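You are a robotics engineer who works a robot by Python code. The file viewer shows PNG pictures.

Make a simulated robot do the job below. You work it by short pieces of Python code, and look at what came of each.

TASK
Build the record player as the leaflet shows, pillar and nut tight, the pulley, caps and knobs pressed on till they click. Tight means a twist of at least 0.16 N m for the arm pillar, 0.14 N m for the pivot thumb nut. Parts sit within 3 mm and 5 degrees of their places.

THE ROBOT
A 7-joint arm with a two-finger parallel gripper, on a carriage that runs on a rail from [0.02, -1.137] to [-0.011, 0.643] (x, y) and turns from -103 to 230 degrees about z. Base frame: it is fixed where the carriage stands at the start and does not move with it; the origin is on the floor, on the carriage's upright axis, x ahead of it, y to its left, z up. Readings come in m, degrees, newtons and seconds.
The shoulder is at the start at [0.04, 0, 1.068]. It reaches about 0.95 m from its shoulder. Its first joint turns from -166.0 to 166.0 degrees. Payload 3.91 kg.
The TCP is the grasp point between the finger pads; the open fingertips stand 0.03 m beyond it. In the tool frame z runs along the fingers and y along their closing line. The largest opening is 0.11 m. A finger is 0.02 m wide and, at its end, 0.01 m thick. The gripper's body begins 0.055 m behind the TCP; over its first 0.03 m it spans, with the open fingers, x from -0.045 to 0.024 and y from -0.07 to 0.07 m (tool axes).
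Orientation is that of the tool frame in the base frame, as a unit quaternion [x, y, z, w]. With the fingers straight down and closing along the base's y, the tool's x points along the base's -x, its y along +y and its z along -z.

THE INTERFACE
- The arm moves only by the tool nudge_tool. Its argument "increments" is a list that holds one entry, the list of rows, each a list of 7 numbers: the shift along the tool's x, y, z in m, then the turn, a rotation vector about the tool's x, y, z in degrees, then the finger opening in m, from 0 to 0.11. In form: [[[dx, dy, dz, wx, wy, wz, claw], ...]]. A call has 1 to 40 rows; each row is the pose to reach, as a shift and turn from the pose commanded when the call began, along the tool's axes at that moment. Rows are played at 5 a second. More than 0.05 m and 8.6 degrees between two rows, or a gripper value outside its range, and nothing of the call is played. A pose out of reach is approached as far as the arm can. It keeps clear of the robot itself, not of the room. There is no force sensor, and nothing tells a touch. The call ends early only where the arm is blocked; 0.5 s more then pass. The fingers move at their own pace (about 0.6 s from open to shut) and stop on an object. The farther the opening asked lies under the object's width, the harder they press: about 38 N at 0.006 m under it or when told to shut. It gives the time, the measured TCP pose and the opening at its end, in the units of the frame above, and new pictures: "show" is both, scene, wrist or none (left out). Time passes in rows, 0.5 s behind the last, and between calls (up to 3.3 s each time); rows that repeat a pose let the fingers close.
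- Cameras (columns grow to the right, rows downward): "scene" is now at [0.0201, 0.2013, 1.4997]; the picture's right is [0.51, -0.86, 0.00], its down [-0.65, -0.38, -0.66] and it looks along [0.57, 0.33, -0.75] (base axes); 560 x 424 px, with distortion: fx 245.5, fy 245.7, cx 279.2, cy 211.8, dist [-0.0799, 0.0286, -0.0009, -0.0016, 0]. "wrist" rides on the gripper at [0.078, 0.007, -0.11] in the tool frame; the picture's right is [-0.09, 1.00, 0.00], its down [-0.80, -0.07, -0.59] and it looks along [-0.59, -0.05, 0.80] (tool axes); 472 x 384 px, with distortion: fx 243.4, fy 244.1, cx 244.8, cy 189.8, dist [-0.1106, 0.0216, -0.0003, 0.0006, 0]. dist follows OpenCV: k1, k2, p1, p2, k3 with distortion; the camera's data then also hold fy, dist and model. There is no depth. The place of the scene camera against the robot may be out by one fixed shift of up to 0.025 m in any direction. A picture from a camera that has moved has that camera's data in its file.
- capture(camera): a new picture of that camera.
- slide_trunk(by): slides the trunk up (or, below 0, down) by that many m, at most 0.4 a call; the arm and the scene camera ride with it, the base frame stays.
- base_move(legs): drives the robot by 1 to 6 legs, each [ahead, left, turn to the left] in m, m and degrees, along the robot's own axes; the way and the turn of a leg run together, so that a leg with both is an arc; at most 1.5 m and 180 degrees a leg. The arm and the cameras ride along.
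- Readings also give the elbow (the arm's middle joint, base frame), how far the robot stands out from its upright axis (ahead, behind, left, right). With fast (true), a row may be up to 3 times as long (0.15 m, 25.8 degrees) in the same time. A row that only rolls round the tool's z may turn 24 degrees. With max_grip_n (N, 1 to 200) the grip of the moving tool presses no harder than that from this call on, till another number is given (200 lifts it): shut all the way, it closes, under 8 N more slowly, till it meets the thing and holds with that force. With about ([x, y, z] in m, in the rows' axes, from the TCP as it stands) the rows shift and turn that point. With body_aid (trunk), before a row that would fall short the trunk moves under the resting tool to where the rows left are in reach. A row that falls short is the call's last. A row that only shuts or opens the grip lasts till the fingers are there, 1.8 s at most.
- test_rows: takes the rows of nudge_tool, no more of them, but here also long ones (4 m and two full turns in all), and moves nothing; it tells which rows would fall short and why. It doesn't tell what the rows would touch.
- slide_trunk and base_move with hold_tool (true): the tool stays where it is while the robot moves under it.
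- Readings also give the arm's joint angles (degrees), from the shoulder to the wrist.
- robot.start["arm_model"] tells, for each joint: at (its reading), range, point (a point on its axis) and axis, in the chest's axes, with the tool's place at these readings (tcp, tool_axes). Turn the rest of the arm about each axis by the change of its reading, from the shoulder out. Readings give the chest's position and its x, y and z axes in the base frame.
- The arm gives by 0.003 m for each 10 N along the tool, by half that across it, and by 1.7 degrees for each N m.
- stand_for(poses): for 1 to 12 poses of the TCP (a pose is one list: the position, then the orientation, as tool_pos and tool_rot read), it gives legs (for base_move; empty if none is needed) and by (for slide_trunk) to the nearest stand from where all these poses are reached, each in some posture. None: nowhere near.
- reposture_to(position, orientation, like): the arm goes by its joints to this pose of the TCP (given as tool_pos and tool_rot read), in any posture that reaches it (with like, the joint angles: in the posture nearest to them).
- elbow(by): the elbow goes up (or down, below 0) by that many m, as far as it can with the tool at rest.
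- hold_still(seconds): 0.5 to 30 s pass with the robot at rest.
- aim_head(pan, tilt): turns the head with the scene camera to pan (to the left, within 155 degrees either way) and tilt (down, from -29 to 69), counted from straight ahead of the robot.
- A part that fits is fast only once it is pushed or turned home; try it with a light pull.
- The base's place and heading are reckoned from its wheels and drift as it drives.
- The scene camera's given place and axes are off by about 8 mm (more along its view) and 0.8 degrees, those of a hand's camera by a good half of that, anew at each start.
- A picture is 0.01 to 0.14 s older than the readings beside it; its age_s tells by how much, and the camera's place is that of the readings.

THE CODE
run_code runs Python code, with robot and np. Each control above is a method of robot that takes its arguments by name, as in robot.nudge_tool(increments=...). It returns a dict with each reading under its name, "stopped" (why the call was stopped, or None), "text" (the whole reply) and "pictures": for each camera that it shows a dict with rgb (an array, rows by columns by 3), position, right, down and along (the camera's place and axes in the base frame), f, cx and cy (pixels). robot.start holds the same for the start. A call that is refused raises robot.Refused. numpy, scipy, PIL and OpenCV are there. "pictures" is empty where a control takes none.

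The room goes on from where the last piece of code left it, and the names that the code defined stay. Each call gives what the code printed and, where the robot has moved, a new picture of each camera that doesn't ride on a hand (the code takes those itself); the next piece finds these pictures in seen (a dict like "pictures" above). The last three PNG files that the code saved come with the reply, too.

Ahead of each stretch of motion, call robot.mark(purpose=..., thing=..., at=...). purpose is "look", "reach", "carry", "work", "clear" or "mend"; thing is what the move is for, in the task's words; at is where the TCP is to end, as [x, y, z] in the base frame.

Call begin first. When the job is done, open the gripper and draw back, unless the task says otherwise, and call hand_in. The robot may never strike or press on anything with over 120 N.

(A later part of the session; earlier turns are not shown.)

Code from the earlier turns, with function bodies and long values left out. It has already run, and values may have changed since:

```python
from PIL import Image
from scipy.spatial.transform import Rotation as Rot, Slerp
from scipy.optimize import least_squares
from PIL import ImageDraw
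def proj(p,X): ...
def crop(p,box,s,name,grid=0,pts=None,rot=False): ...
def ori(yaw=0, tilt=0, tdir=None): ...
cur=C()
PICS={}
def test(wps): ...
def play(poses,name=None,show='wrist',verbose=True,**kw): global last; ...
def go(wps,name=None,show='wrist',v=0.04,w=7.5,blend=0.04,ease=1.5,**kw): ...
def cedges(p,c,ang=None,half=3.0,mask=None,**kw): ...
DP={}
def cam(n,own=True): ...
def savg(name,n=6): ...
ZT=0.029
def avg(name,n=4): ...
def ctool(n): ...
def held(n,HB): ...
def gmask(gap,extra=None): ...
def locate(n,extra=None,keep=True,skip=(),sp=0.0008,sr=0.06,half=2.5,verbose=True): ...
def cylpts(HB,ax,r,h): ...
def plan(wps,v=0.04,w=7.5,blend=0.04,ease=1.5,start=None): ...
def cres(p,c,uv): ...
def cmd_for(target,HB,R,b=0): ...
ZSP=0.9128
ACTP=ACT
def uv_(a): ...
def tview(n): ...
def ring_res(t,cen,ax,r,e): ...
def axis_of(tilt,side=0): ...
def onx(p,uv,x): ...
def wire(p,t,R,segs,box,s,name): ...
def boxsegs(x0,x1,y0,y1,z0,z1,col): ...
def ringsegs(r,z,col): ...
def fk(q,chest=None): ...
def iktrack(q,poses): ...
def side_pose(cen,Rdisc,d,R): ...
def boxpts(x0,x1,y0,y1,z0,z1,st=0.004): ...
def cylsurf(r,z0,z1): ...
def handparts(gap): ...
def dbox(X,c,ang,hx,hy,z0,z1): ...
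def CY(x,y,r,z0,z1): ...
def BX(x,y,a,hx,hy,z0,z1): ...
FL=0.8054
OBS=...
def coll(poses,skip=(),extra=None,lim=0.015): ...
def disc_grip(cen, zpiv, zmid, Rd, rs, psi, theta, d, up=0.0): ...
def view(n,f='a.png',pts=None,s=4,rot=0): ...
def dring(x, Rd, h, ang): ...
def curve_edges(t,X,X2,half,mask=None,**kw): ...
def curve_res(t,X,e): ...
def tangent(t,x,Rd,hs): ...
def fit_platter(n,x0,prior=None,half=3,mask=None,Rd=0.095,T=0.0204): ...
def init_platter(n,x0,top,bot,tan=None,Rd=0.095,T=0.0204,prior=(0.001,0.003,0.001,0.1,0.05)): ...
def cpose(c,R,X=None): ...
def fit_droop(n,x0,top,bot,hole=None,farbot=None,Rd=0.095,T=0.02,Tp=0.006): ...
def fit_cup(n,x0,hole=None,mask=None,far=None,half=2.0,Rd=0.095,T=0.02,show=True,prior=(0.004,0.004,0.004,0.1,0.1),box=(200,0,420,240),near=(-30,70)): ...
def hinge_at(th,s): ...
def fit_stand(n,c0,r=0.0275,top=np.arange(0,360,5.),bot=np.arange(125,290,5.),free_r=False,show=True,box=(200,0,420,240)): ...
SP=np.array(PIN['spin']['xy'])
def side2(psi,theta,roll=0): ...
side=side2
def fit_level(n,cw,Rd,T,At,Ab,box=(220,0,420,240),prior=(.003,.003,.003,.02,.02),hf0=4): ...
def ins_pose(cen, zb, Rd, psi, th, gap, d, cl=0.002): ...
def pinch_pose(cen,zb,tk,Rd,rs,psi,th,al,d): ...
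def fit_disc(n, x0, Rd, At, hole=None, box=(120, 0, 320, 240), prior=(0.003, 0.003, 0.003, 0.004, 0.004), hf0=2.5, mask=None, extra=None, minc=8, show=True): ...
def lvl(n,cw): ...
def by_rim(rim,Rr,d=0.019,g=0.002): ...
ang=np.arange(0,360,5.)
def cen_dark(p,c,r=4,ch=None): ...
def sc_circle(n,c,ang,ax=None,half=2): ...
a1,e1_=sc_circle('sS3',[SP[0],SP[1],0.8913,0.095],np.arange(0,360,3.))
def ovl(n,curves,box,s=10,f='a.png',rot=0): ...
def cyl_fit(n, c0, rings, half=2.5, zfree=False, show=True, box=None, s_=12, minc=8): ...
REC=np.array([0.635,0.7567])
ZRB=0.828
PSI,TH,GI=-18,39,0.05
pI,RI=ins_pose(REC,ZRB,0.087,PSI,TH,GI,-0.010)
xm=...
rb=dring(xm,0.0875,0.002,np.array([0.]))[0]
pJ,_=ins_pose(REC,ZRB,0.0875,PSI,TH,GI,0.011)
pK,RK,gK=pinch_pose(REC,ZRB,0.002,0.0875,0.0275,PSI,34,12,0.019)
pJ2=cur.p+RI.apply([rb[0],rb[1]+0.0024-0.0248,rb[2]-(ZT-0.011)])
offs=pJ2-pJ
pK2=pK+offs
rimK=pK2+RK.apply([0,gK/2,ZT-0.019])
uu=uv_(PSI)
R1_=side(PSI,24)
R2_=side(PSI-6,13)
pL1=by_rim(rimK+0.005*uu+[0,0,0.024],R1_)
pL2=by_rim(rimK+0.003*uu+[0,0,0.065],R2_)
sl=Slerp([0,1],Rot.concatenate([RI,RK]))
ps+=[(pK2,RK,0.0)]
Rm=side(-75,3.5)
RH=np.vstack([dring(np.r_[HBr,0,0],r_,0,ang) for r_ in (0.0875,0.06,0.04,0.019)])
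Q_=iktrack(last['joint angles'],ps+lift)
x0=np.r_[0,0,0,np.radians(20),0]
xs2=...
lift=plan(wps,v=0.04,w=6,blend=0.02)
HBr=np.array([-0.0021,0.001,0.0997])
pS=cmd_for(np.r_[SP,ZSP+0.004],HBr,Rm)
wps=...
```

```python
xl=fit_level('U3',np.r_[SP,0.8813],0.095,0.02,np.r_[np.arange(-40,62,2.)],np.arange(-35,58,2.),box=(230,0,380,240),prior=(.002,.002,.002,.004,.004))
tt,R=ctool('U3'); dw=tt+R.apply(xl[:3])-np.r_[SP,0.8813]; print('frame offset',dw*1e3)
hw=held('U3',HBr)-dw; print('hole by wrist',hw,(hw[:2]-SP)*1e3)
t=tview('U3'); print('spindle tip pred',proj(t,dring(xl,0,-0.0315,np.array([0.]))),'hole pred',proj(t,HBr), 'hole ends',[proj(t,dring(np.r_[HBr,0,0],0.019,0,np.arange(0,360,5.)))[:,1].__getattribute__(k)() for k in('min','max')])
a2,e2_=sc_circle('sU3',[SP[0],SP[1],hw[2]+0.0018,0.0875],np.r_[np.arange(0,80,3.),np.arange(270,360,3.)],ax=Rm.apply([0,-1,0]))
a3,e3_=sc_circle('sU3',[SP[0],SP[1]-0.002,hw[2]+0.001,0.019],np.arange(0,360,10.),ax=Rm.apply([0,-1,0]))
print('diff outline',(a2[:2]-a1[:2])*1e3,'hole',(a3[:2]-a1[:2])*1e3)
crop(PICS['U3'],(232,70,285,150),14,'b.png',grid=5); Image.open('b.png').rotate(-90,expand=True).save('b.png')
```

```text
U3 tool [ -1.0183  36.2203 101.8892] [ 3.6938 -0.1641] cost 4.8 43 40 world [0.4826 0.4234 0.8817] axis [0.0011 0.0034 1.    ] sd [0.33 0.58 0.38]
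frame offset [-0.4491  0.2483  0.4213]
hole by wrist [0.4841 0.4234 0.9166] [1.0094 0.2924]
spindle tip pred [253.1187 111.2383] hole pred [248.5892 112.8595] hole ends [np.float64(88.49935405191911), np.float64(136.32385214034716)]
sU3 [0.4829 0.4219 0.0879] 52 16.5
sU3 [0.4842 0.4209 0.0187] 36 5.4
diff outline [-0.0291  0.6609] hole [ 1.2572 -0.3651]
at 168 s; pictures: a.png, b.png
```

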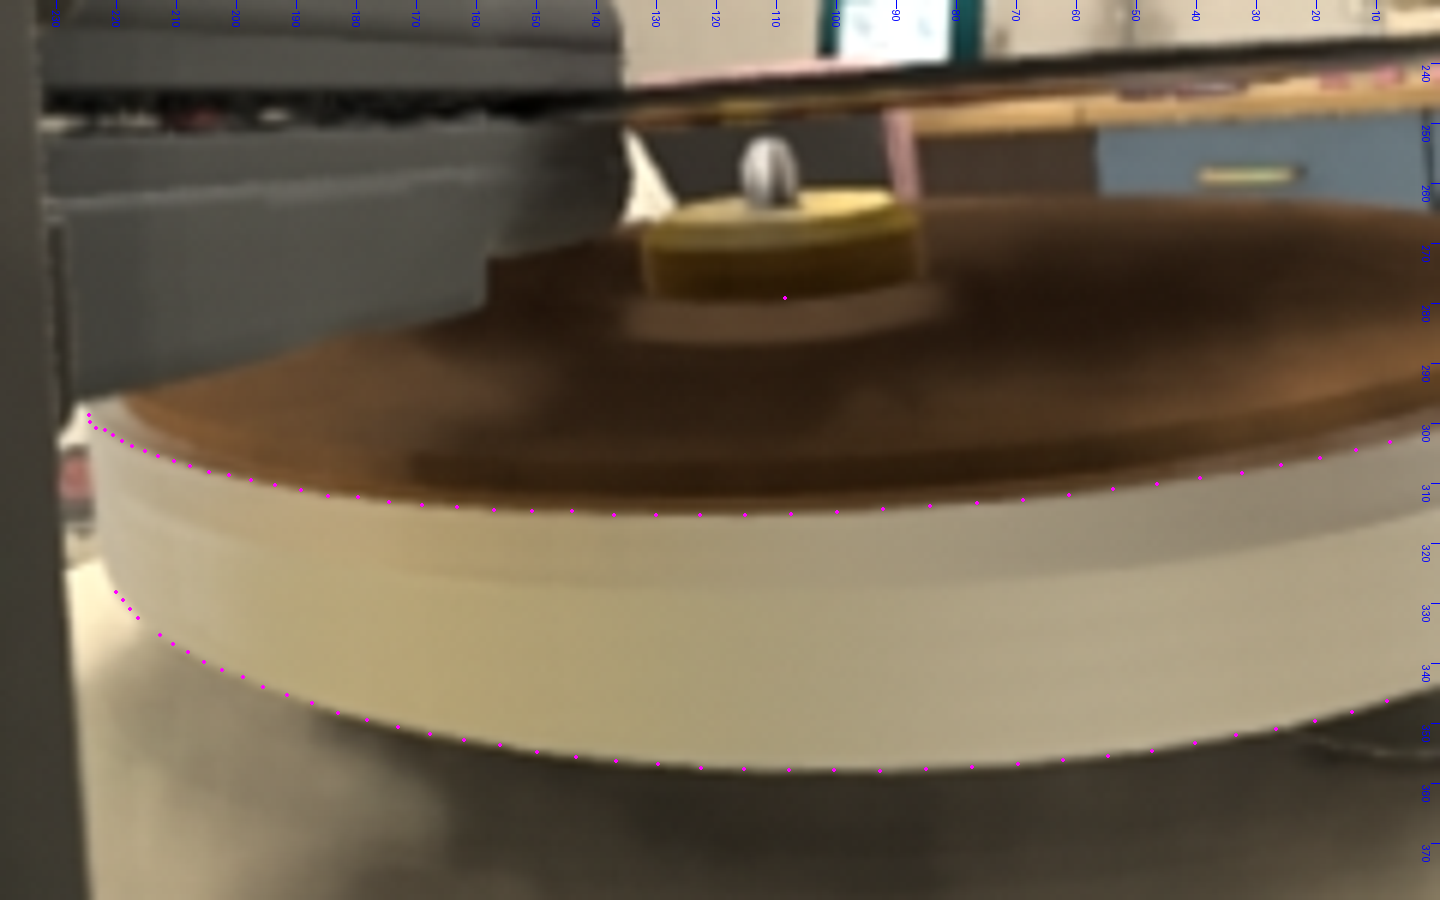

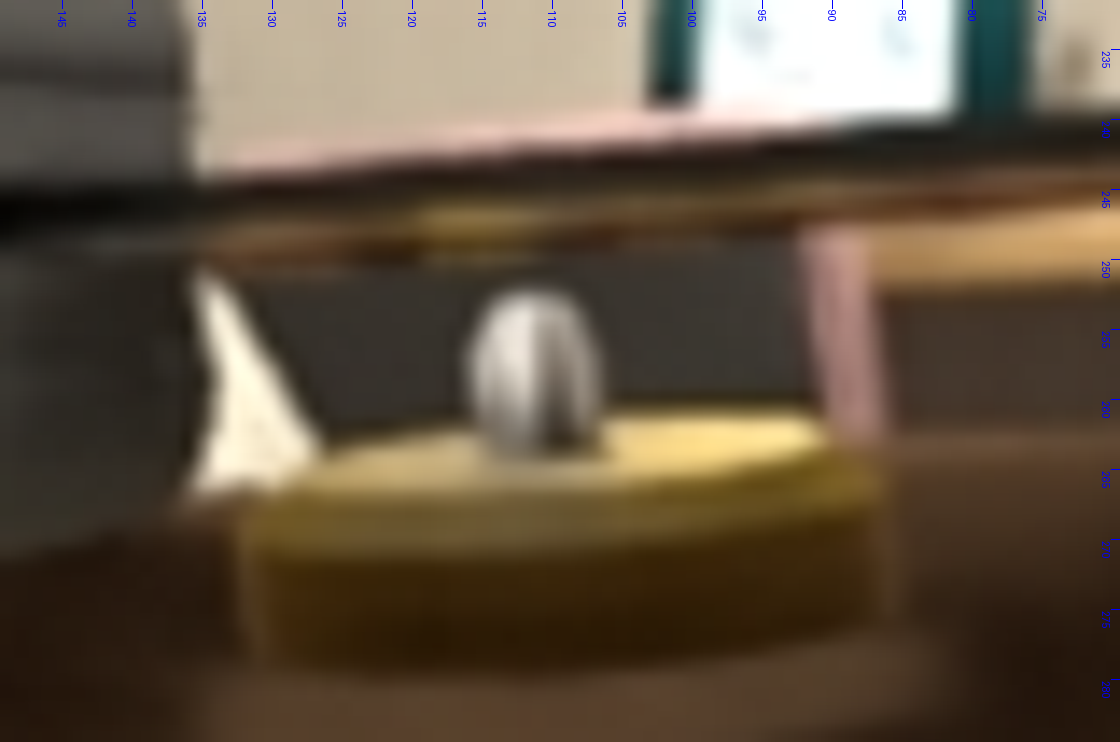

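```python
h_now=cur.p+Rm.apply(HBr); Rm2=side(-75,4.3)
h_t=h_now+[-0.0009,-0.0008,0.9012-hw[2]]
pe=cmd_for(h_t,HBr,Rm2); pm=cmd_for(h_now+[-0.0009,-0.0006,-0.006],HBr,Rm2)
robot.mark(purpose='carry',thing='record',at=list(pe))
go([(pm,Rm2,0.0,0.005),(pe,Rm2,0.0,0.004)],'U4',blend=0.002); avg('U4')
xl=fit_level('U4',np.r_[SP,0.8813],0.095,0.02,np.r_[np.arange(20,62,2.)],np.arange(-35,58,2.),box=(215,0,335,240),prior=(.002,.002,.002,.004,.004))
print('mat top under fingertip',dring(xl,0.071,-0.013,np.array([0.]))*1e3,'finger bottom at',0.5+10.8,'centre',dring(xl,0,-0.02,np.array([0.]))*1e3)
savg('sU4'); crop(PICS['sU4'],(480,285,530,325),20,'b.png',grid=5)
```

```text
U4 t 169.5 pos [0.4544 0.5178 0.9109] err mm [-0.  0.  1.] rot err [-0.19 -0.18  0.03] gap 0.001 J [-76.2, 102.8, -73.2, 124.9, 16.6, 23.0, 5.7] chest z 1.0703
U4 tool [ -1.749   20.4416 100.3977] [ 4.3223 -0.126 ] cost 4.6 14 41 world [0.4828 0.4235 0.8805] axis [-0.      0.0067  1.    ] sd [0.44 0.74 0.57]
mat top under fingertip [[-1.7717 12.8296 28.6199]] finger bottom at 11.3 centre [[-1.7929  0.4986 98.8904]]
at 169 s; pictures: scene, a.png, b.png
```

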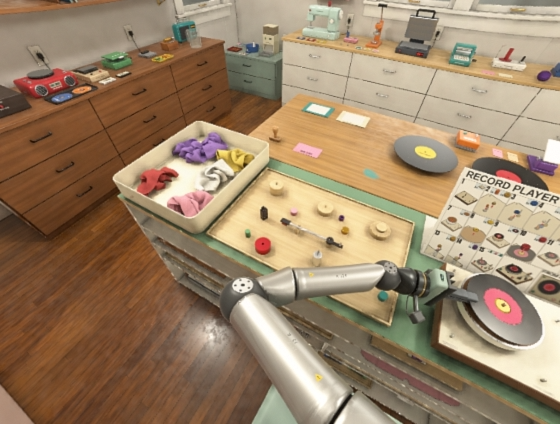

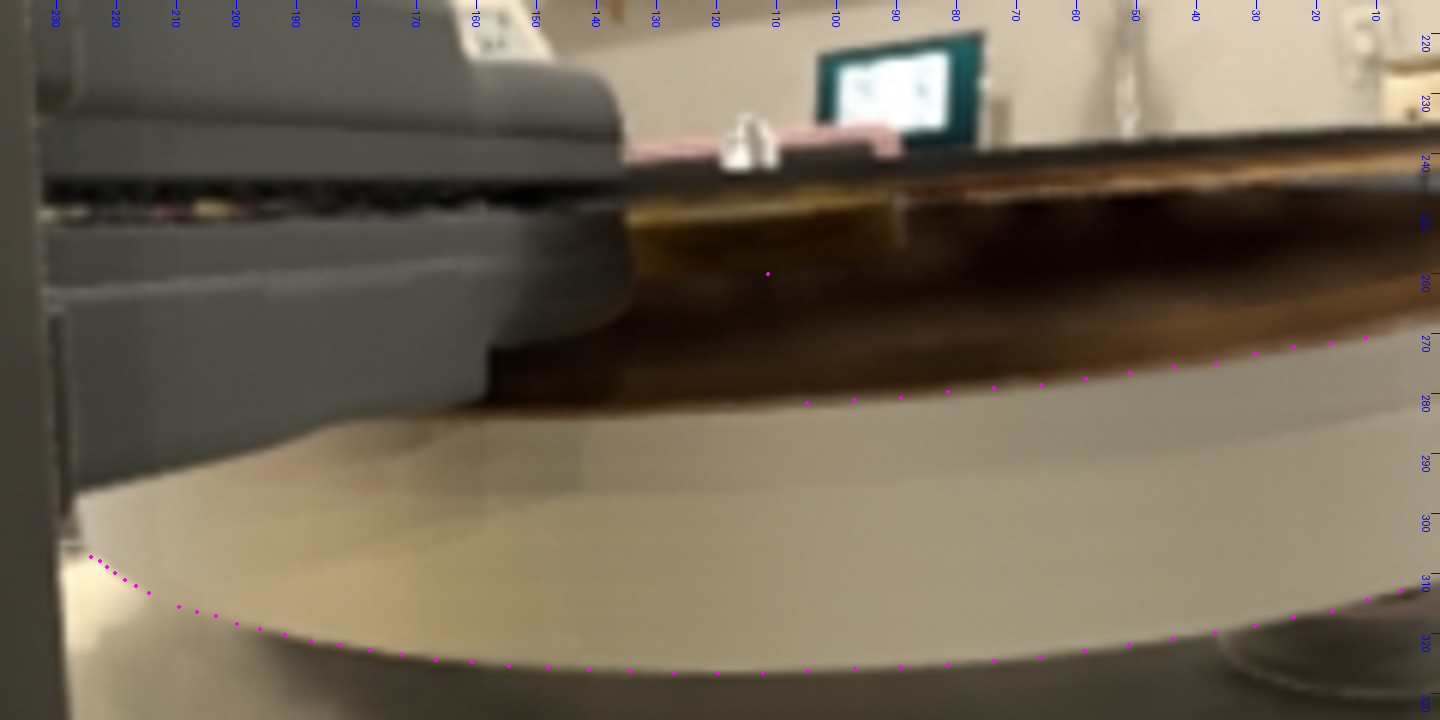

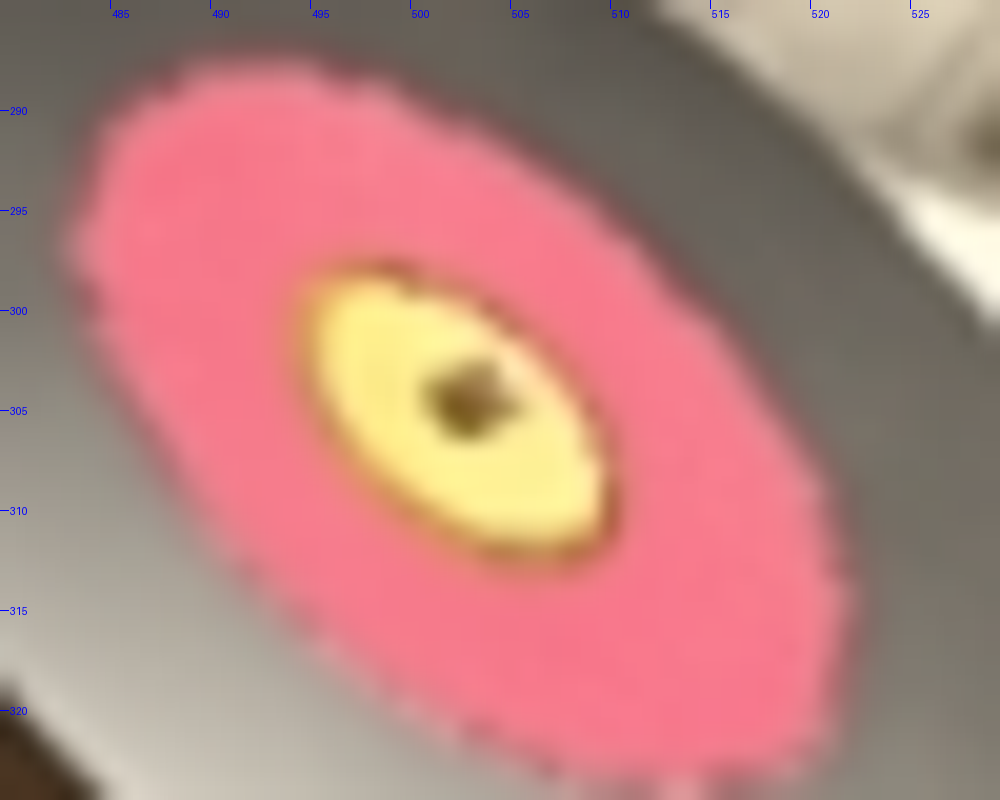

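```python
RED=np.array([0.3774,1.075]); OBS['platter']=CY(SP[0],SP[1],0.095,0.8713,0.8963); OBS['rec']=CY(REC[0],REC[1],0.029,0.8,0.838)
Ra=ori(40); pgR=np.r_[RED,FL+0.007+ZT]
p0_=cur.p+[0,0,0.0012]; w1=p0_+Rm2.apply([0,0,-0.046])
ps=[(p0_,Rm2,0.005),(p0_,Rm2,0.005)]
wps=[(w1,Rm2,0.005,0.011),((0.44,0.72,0.97),side(-55,38),0.07),(pgR+[0,-0.05,0.10],ori(38,8,-45),0.07),(pgR+[0,0,0.035],Ra,0.07,0.03)]
ps+=plan(wps,v=0.046,w=8,blend=0.018,start=ps[-1]); print(len(ps),[(np.round(Rm2.inv().apply(q[0]-p0_)*1e3),q[2]) for q in ps[:9]])
print(coll(ps[6:],skip=('table',),lim=0.02)); test(wps); print(iktrack(last['joint angles'],ps)[::4].round(0))
```

```text
23 [(array([0., 0., 0.]), 0.005), (array([0., 0., 0.]), 0.005), (array([-0., -0., -3.]), 0.005), (array([  0.,  -0., -13.]), 0.005), (array([  0.,   0., -23.]), 0.005), (array([ -0.,  -0., -34.]), 0.005), (array([ -1.,  -1., -44.]), 0.005), (array([ -6.,  -7., -72.]), 0.07), (array([ -14.,  -16., -103.]), 0.07)]
{'fing-red': 16.8}
every row is in reach
[[-76. 103. -73. 125.  17.  23.   5.]
 [-80. 102. -73. 125.  16.  26.   6.]
 [-88.  86. -75. 129.  14.  26.  -2.]
 [-96.  57. -75. 126.  13.  31. -14.]
 [-94.  47. -63. 110.  24.  48. -13.]
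 [-84.  49. -46.  96.  39.  53. -16.]]
at 169 s; pictures: scene
```

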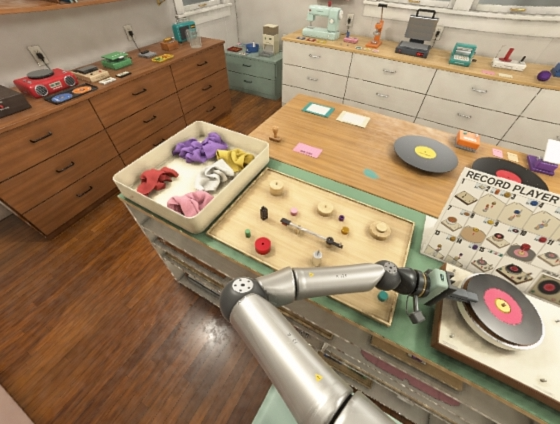

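```python
robot.mark(purpose='clear',thing='record',at=list(ps[6][0]))
play(ps[:7]+ps[7:],'V1') if False else None
robot.mark(purpose='reach',thing='red weight',at=list(ps[-1][0]))
play(ps,'V1'); avg('V1'); savg('sV1',8); view('V1','a.png',s=3); crop(PICS['sV1'],(440,250,560,370),8,'b.png',grid=10)
```

```text
V1 t 174.5 pos [0.3768 1.0755 0.8756] err mm [-0.6  0.5 -0.8] rot err [-0.11 -0.04 -0.12] gap 0.0701 J [-81.2, 52.5, -43.0, 92.3, 42.5, 52.8, -17.6] chest z 1.0681
at 174 s; pictures: scene, a.png, b.png
```

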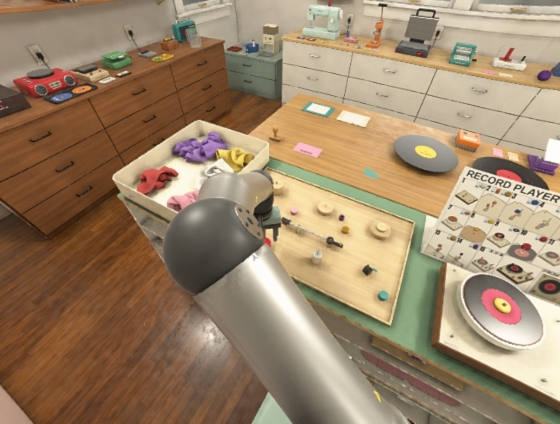

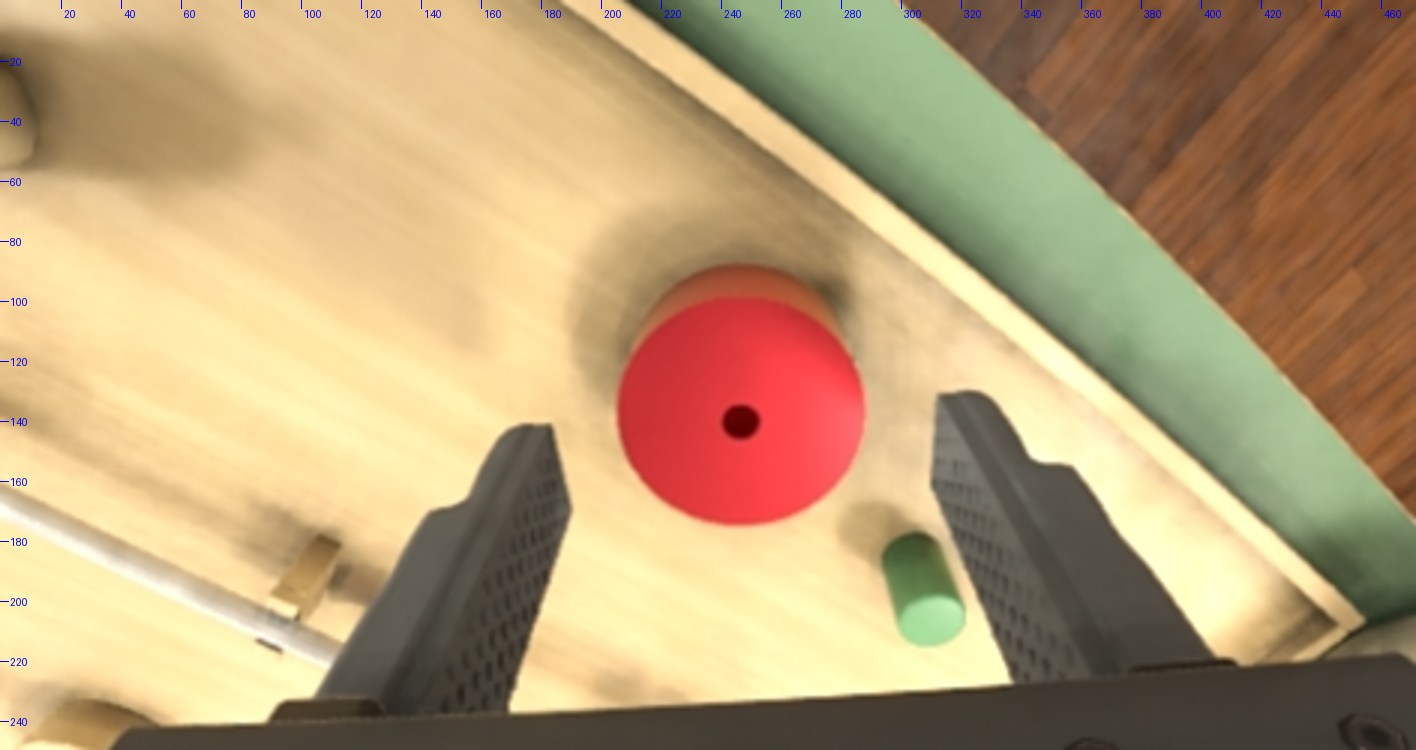

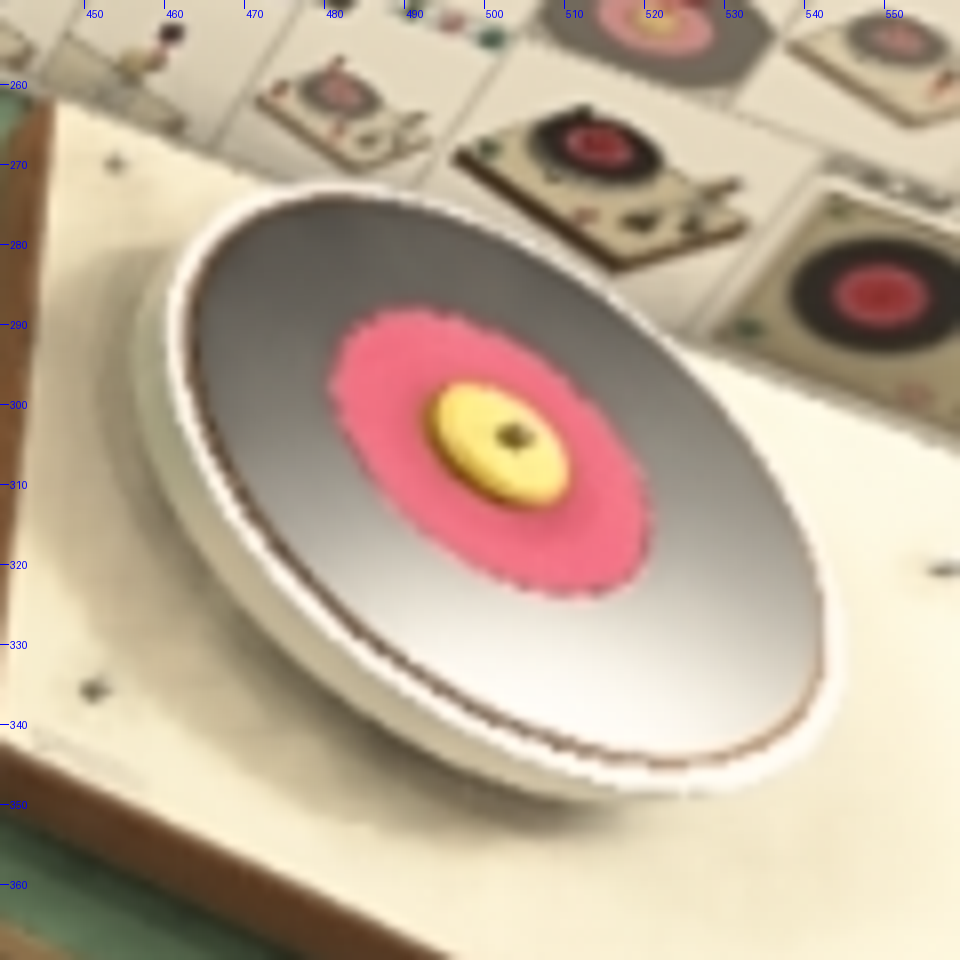

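```python
def cyl_fit2(n,c0,rings,free=(),half=2.5,show=True,box=None,s_=10,minc=8,mask=None):
    # like cyl_fit, with the height (h) and radius (r) free if named; rings: (share of h, share of r or fixed radius<0, angles); c0=[x,y,z0,h,r]
    p=cam(n); x=np.array(c0,float); pr=np.array([1,1,0.003 if 'z' in free else 1e-6,0.004 if 'h' in free else 1e-6,0.002 if 'r' in free else 1e-6])
    C=lambda y,a,b:[y[0],y[1],y[2]+a*y[3],b*y[4] if b>0 else -b]
    for it in range(3):
        E=[cedges(p,C(x,a,b),A,half if it==0 else 1.3,mask=mask,minc=minc) for a,b,A in rings]
        f=lambda y:np.concatenate([cres(p,C(y,a,b),e)/0.25 for (a,b,A),e in zip(rings,E) if len(e)]+[(y-c0)/pr])
        s=least_squares(f,x,x_scale=1e-3,loss='cauchy'); x=s.x
    print(n,'fit',np.round(x,5),'n',[len(e) for e in E],'cost',round(s.cost,1),'res',[round(float(cres(p,C(x,a,b),e).mean()),2) for (a,b,A),e in zip(rings,E) if len(e)])
    if show:
        c=proj(p,[x[0],x[1],x[2]+x[3]/2]); w=int(x[4]*2200)+14; box=box or (int(c[0])-w,int(c[1])-w,int(c[0])+w,int(c[1])+w)
        crop(p,box,max(4,1000//(box[2]-box[0])),'a.png',grid=10,pts=np.vstack(E))
    return x
FA=np.arange(0,360,6.)
ring_red=[(1,1,FA),(1,-0.0037,np.arange(0,360,20.)),(0,1,np.arange(175,265,5.))]
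xr=cyl_fit2('V1',[*RED,FL,0.0266,0.0256],ring_red,free='hr',show=False)
tt,R=ctool('V1'); pg=cur.p+(np.r_[xr[:2],FL+0.008]-(tt+R.apply([0,0,ZT]))); print(pg)
assert np.linalg.norm(xr[:2]-RED)<0.004
robot.mark(purpose='reach',thing='red weight',at=list(pg))
play(plan([(pg,Ra,0.07)],v=0.012)+[(pg,Ra,0.0)],'V2'); avg('V2')
xr2_=cyl_fit2('V2',xr,[(1,1,np.r_[np.arange(150,290,6.),np.arange(-10,90,6.)]),(1,-0.0037,np.arange(0,360,20.)),(0,1,np.arange(185,255,5.))],free='hr')
```

```text
V1 fit [0.3774 1.0762 0.8054 0.0262 0.0257] n [60, 18, 17] cost 10.3 res [-0.0, -0.19, 0.02]
[0.3781 1.0744 0.8436]
V2 t 176.7 pos [0.3788 1.075  0.8426] err mm [ 0.7  0.6 -1. ] rot err [-0.11 -0.04 -0.12] gap 0.0515 J [-80.2, 55.8, -41.6, 92.0, 45.3, 50.3, -19.4] chest z 1.068
V2 fit [0.3766 1.0743 0.8054 0.0262 0.0256] n [39, 18, 14] cost 13.6 res [-0.05, -0.26, 0.04]
at 177 s; pictures: scene, a.png
```

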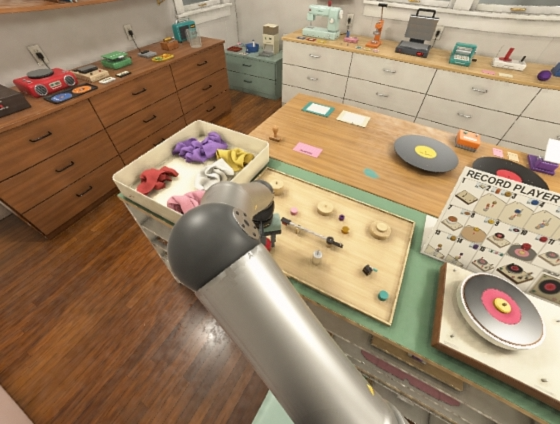

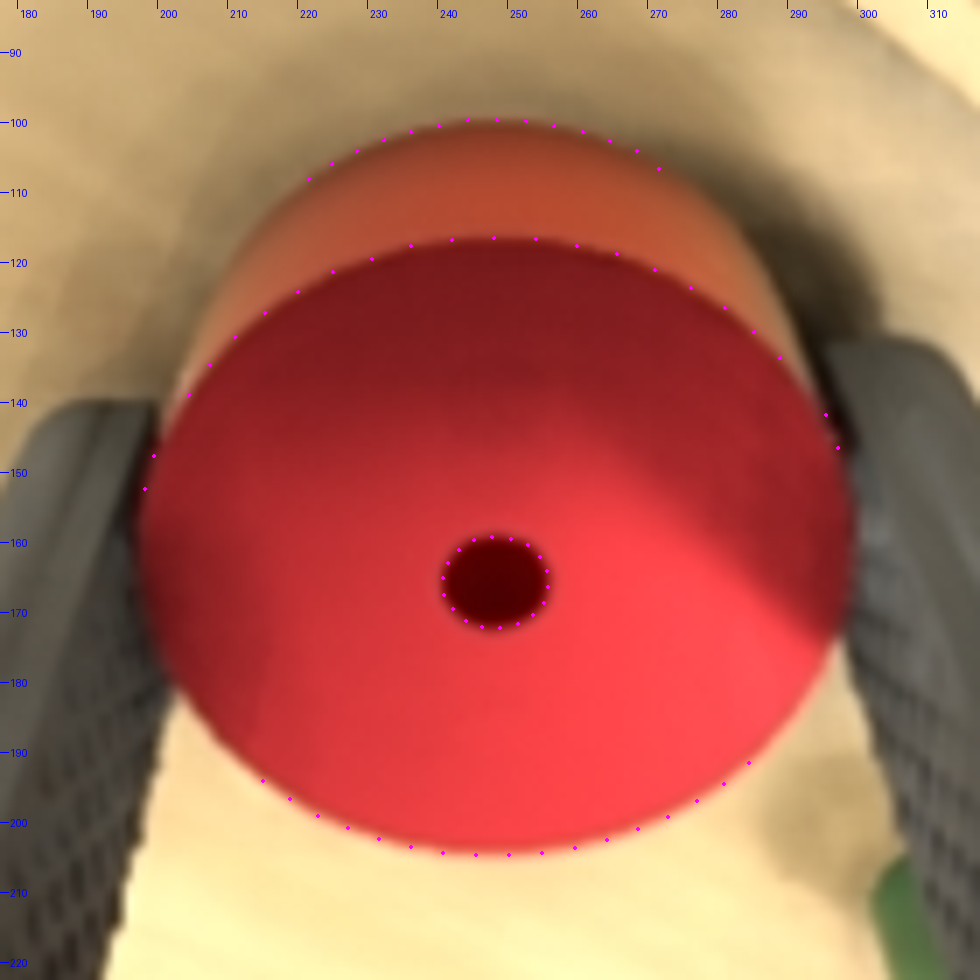

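```python
xr3_=cyl_fit2('V2',[*xr2_[:4],0.026],[(1,1,np.r_[np.arange(150,290,6.),np.arange(-10,90,6.)]),(1,-0.0039,np.arange(0,360,20.)),(0,1,np.arange(185,255,5.))],free='hz',show=False)
tt,R=ctool('V2'); HB=R.inv().apply(xr3_[:3]-tt); HB_b=R.inv().apply(xr2_[:3]-tt); print(HB*1e3,HB_b*1e3); HB=(HB+HB_b)/2; AXa=R.inv().apply([0,0,1.])
Rp=ori(-20); pS=cmd_for(np.r_[SP,ZSP+0.010],HB,Rp)
wps=[(cur.p+[0,-0.004,0.06],Ra,0.0,0.025),((0.39,0.96,0.975),ori(30),0.0),(pS+[0,0.05,0.03],Rp,0.0),(pS,Rp,0.0,0.02)]
ps=plan(wps,v=0.046,w=8,blend=0.04); print(len(ps),coll(ps[1:],skip=('red','floor','table'),extra=cylpts(HB,AXa,0.026,0.026),lim=0.02)); test(wps)
robot.mark(purpose='carry',thing='red weight',at=list(pS))
play(ps,'V3'); avg('V3'); view('V3','a.png',s=3)
```

```text
V2 fit [0.3774 1.0748 0.8035 0.0266 0.026 ] n [39, 18, 14] cost 8.0 res [-0.04, 0.01, 0.02]
[ 0.3942  0.0218 38.1585] [ 1.333   0.0951 36.2814]
21 {'fing-spindle': 18.0}
every row is in reach
V3 t 181.4 pos [0.4828 0.4237 0.959 ] err mm [-1.1  0.9 -1. ] rot err [-0.13 -0.09 -0.04] gap 0.0515 J [-19.5, 43.3, -59.9, 105.8, 44.3, 57.9, -39.6] chest z 1.0684
at 181 s; pictures: scene, a.png
```

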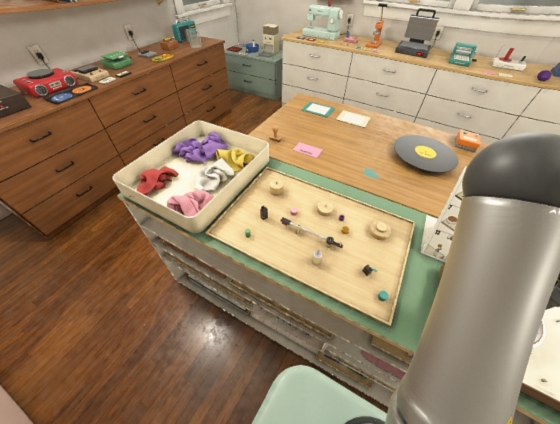

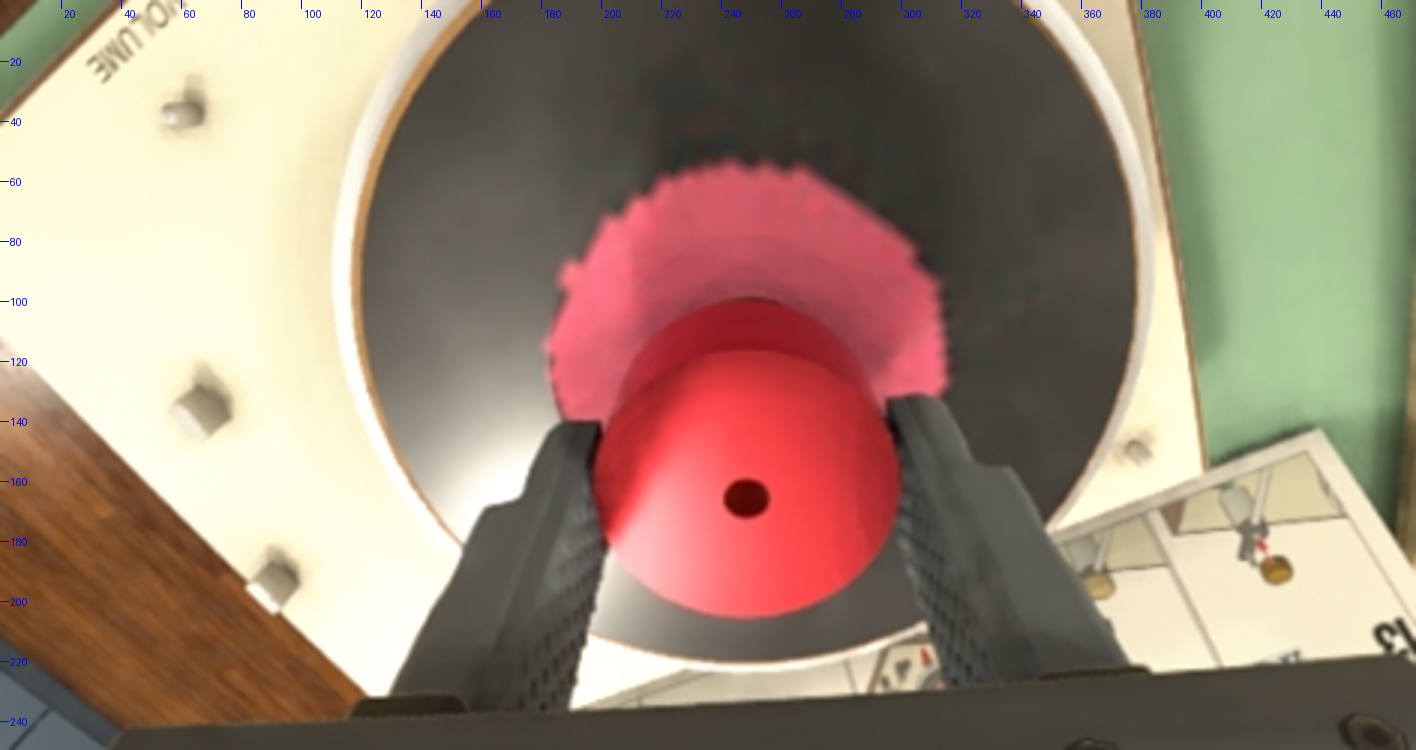

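```python
ACT=dict(lines={k:ACTP['lines'][k] for k in('plleft','plright','plfront')},pins={'vol':(0.853,0.858)},circ={})
HX=[cylpts(HB,AXa,0.026,0.0266)]
O=locate('V3',HX,keep=False)
def circ_z(n,c,ang=np.arange(0,360,3.),mask=None,half=2.0,minc=10):
    p=cam(n); x=np.array([c[0],c[1],c[3]]); z=c[2]
    for it in range(3):
        e=cedges(p,[x[0],x[1],z,x[2]],ang,half if it==0 else 1.2,mask=mask,minc=minc)
        s=least_squares(lambda x:cres(p,[x[0],x[1],z,x[2]],e),x,x_scale=1e-3,loss='cauchy',f_scale=0.2); x=s.x
    print(n,'circle',np.round(x,5),len(e),round(float(np.median(np.abs(cres(p,[x[0],x[1],z,x[2]],e)))),2)); return x
mk=gmask(0.0515,HX); xrec=circ_z('V3',[*SP,0.8963,0.0875],mask=mk); xpl=circ_z('V3',[*SP,0.8913,0.095],mask=mk)
hb=held('V3',HB); print(hb,(hb[:2]-SP)*1e3)
```

```text
locate V3 [-0.09  0.27  0.77] [0.01 0.02 0.02] sd [0.21 0.22 0.19] {'dp': (6, 1.3), 'plleft': (33, 0.5), 'plright': (34, 0.4), 'plfront': (12, 0.2), 'vol': (3, 0.5)} track [-0.23  0.99 -1.92]
V3 circle [0.4817 0.4243 0.0884] 61 0.08
V3 circle [0.4829 0.4234 0.095 ] 48 0.21
[0.4828 0.424  0.9209] [-0.2742  0.8773]
at 181 s; pictures: none, as the robot has not moved
```

```python
pa_=cur.p.copy(); d_=np.array([0.0002,-0.0008,0]); pe=pa_+d_+[0,0,0.9028-hb[2]]
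robot.mark(purpose='carry',thing='red weight',at=list(pe))
go([(pa_+d_+[0,0,-0.005],Rp,0.0,0.005),(pe,Rp,0.0,0.0035)],'V4',blend=0.002); avg('V4')
O=locate('V4',HX,keep=False); hb=held('V4',HB); print(hb,(hb[:2]-SP)*1e3)
ring_r2=[(1,1,np.r_[np.arange(90,230,6.),np.arange(-70,30,6.)]),(1,-0.0039,np.arange(0,360,20.)),(0,1,np.arange(125,195,5.))]
xx=cyl_fit2('V4',[*hb,0.0264,0.0258],ring_r2,free='')
```

```text
V4 t 183.1 pos [0.4838 0.4215 0.9415] err mm [-0.3 -0.5 -0.4] rot err [-0.13 -0.09 -0.04] gap 0.0515 J [-18.8, 45.0, -59.0, 106.1, 46.2, 56.7, -40.9] chest z 1.0673
locate V4 [0.21 0.37 0.57] [0.03 0.03 0.03] sd [0.22 0.24 0.19] {'dp': (6, 1.6), 'plleft': (32, 0.6), 'plright': (29, 0.6), 'plfront': (4, 0.3), 'vol': (4, 2.5)} track [ 0.41  1.16 -0.72]
[0.4836 0.4234 0.904 ] [0.5452 0.2383]
V4 fit [0.4836 0.4234 0.904  0.0264 0.0258] n [35, 18, 14] cost 32.6 res [-0.51, 0.14, 0.04]
at 183 s; pictures: scene, a.png
```

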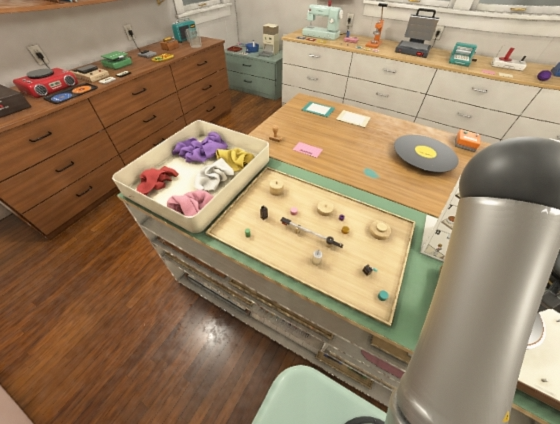

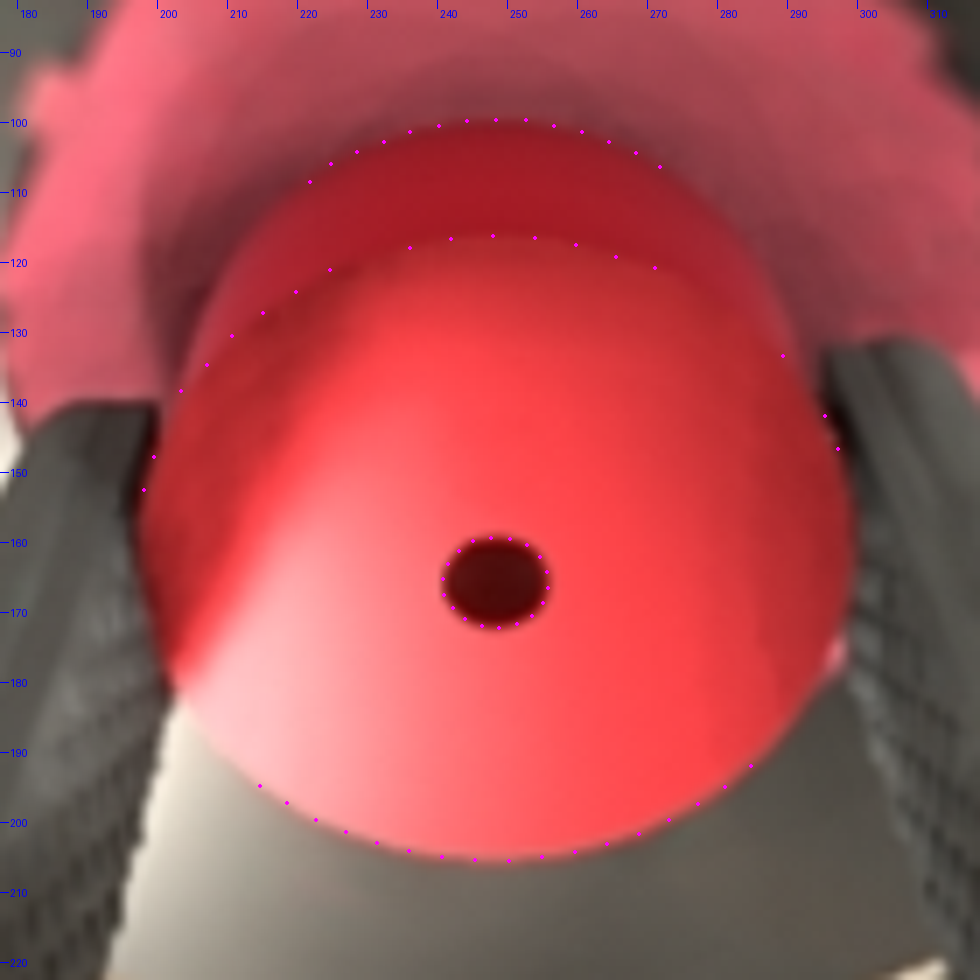

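```python
robot.mark(purpose='clear',thing='red weight',at=list(cur.p))
play([(cur.p,Rp,0.066),(cur.p,Rp,0.066)],'V5'); avg('V5')
O=locate('V5',HX,keep=False)
xx=cyl_fit2('V5',[*SP,0.9033,0.0266,0.026],[(1,1,FA),(1,-0.0039,np.arange(0,360,20.)),(0,1,np.arange(125,195,5.))],free='z')
ims=[]
for n in ['T3','T4','V3','V4','M1','M2','M3','I4','G4','L2','R3']:
    p=cam(n); print(n,np.round(proj(p,[[0.43,0.26,0.855],[0.49,0.235,0.855],[0.55,0.27,0.855],[0.575,0.518,0.855]])).tolist(), n in DP)
```

```text
V5 t 183.9 pos [0.4838 0.4215 0.9416] err mm [-0.3 -0.5 -0.3] rot err [-0.25 -0.07 -0.04] gap 0.0661 J [-18.8, 45.0, -59.0, 106.1, 46.2, 56.7, -40.9] chest z 1.0673
locate V5 [0.29 0.35 0.51] [0.02 0.02 0.03] sd [0.21 0.23 0.18] {'dp': (6, 1.2), 'plleft': (32, 0.6), 'plright': (28, 0.5), 'plfront': (4, 0.2), 'vol': (3, 1.4)} track [ 0.51  1.14 -0.78]
V5 fit [0.4835 0.4234 0.896  0.0266 0.026 ] n [28, 6, 14] cost 19.4 res [-0.55, 0.14, 0.17]
T3 [[53.0, 98.0], [81.0, 155.0], [141.0, 184.0], [366.0, 142.0]] True
T4 [[36.0, 117.0], [70.0, 175.0], [135.0, 205.0], [378.0, 163.0]] True
V3 [[63.0, 135.0], [90.0, 191.0], [149.0, 219.0], [377.0, 157.0]] True
V4 [[52.0, 142.0], [82.0, 200.0], [145.0, 229.0], [386.0, 165.0]] True
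M1 [[9.0, 124.0], [29.0, 166.0], [80.0, 193.0], [257.0, 192.0]] True
M2 [[49.0, 149.0], [67.0, 195.0], [125.0, 225.0], [338.0, 223.0]] True
M3 [[40.0, 160.0], [61.0, 207.0], [122.0, 235.0], [341.0, 234.0]] True
I4 [[36.0, 141.0], [49.0, 203.0], [110.0, 246.0], [351.0, 250.0]] True
G4 [[40.0, 68.0], [50.0, 138.0], [107.0, 186.0], [343.0, 190.0]] True
L2 [[-1076969.0, -1212507.0], [-567.0, -460.0], [39.0, 13.0], [453.0, 18.0]] True
R3 [[340.0, -21.0], [326.0, 34.0], [324.0, 93.0], [369.0, 307.0]] True
at 184 s; pictures: scene, a.png
```

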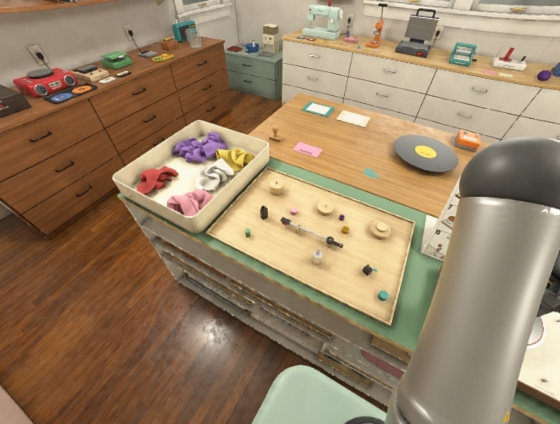

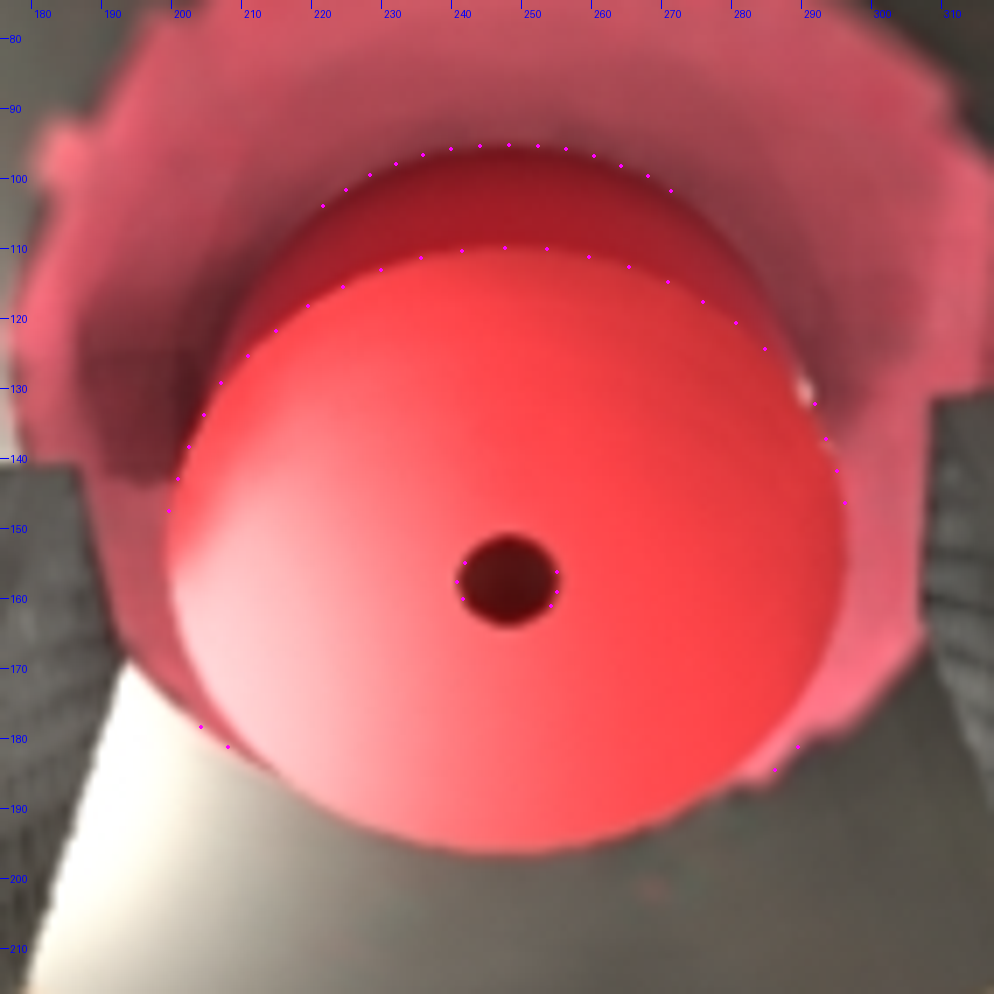

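```python
xx=cyl_fit2('V5',[*SP,0.8963,0.0264,0.026],[(1,1,FA),(1,-0.0039,np.arange(0,360,20.)),(0,1,np.arange(125,195,5.))],free='z',show=False)
def boxat(n,X,w=16,h=None):
    c=proj(cam(n),X); h=h or w; return (int(c[0])-w,int(c[1])-h,int(c[0])+w,int(c[1])+h)
def mos2(items,s,name,ncol=4,pts=None):
    ims=[]
    for n,box in items:
        crop(PICS[n],box,s,'tmp.bmp',grid=5,pts=None if pts is None else proj(cam(n),pts)); im=Image.open('tmp.bmp'); ImageDraw.Draw(im).text((im.width-40,im.height-14),n,fill=(255,0,0)); ims.append(np.array(im))
    H=max(i.shape[0] for i in ims); W=max(i.shape[1] for i in ims); ims=[np.pad(i,((0,H-i.shape[0]+4),(0,W-i.shape[1]+4),(0,0))) for i in ims]
    while len(ims)%ncol: ims.append(ims[0]*0)
    Image.fromarray(np.vstack([np.hstack(ims[i:i+ncol]) for i in range(0,len(ims),ncol)])).save(name)
L=['T3','T4','V3','V5','M2','I4','G4','R3']
mos2([(n,boxat(n,[0.432,0.265,0.855],18)) for n in L[:7]],11,'a.png')
mos2([(n,boxat(n,[0.49,0.237,0.855],18)) for n in L],11,'b.png')
mos2([(n,boxat(n,[0.55,0.27,0.855],18)) for n in ['T3','T4','M1','M2','M3','G4','R3','L2']],11,'c.png')
```

```text
V5 fit [0.4835 0.4233 0.8959 0.0264 0.026 ] n [58, 18, 14] cost 17.9 res [-0.04, 0.08, 0.09]
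at 184 s; pictures: a.png, b.png, c.png
```

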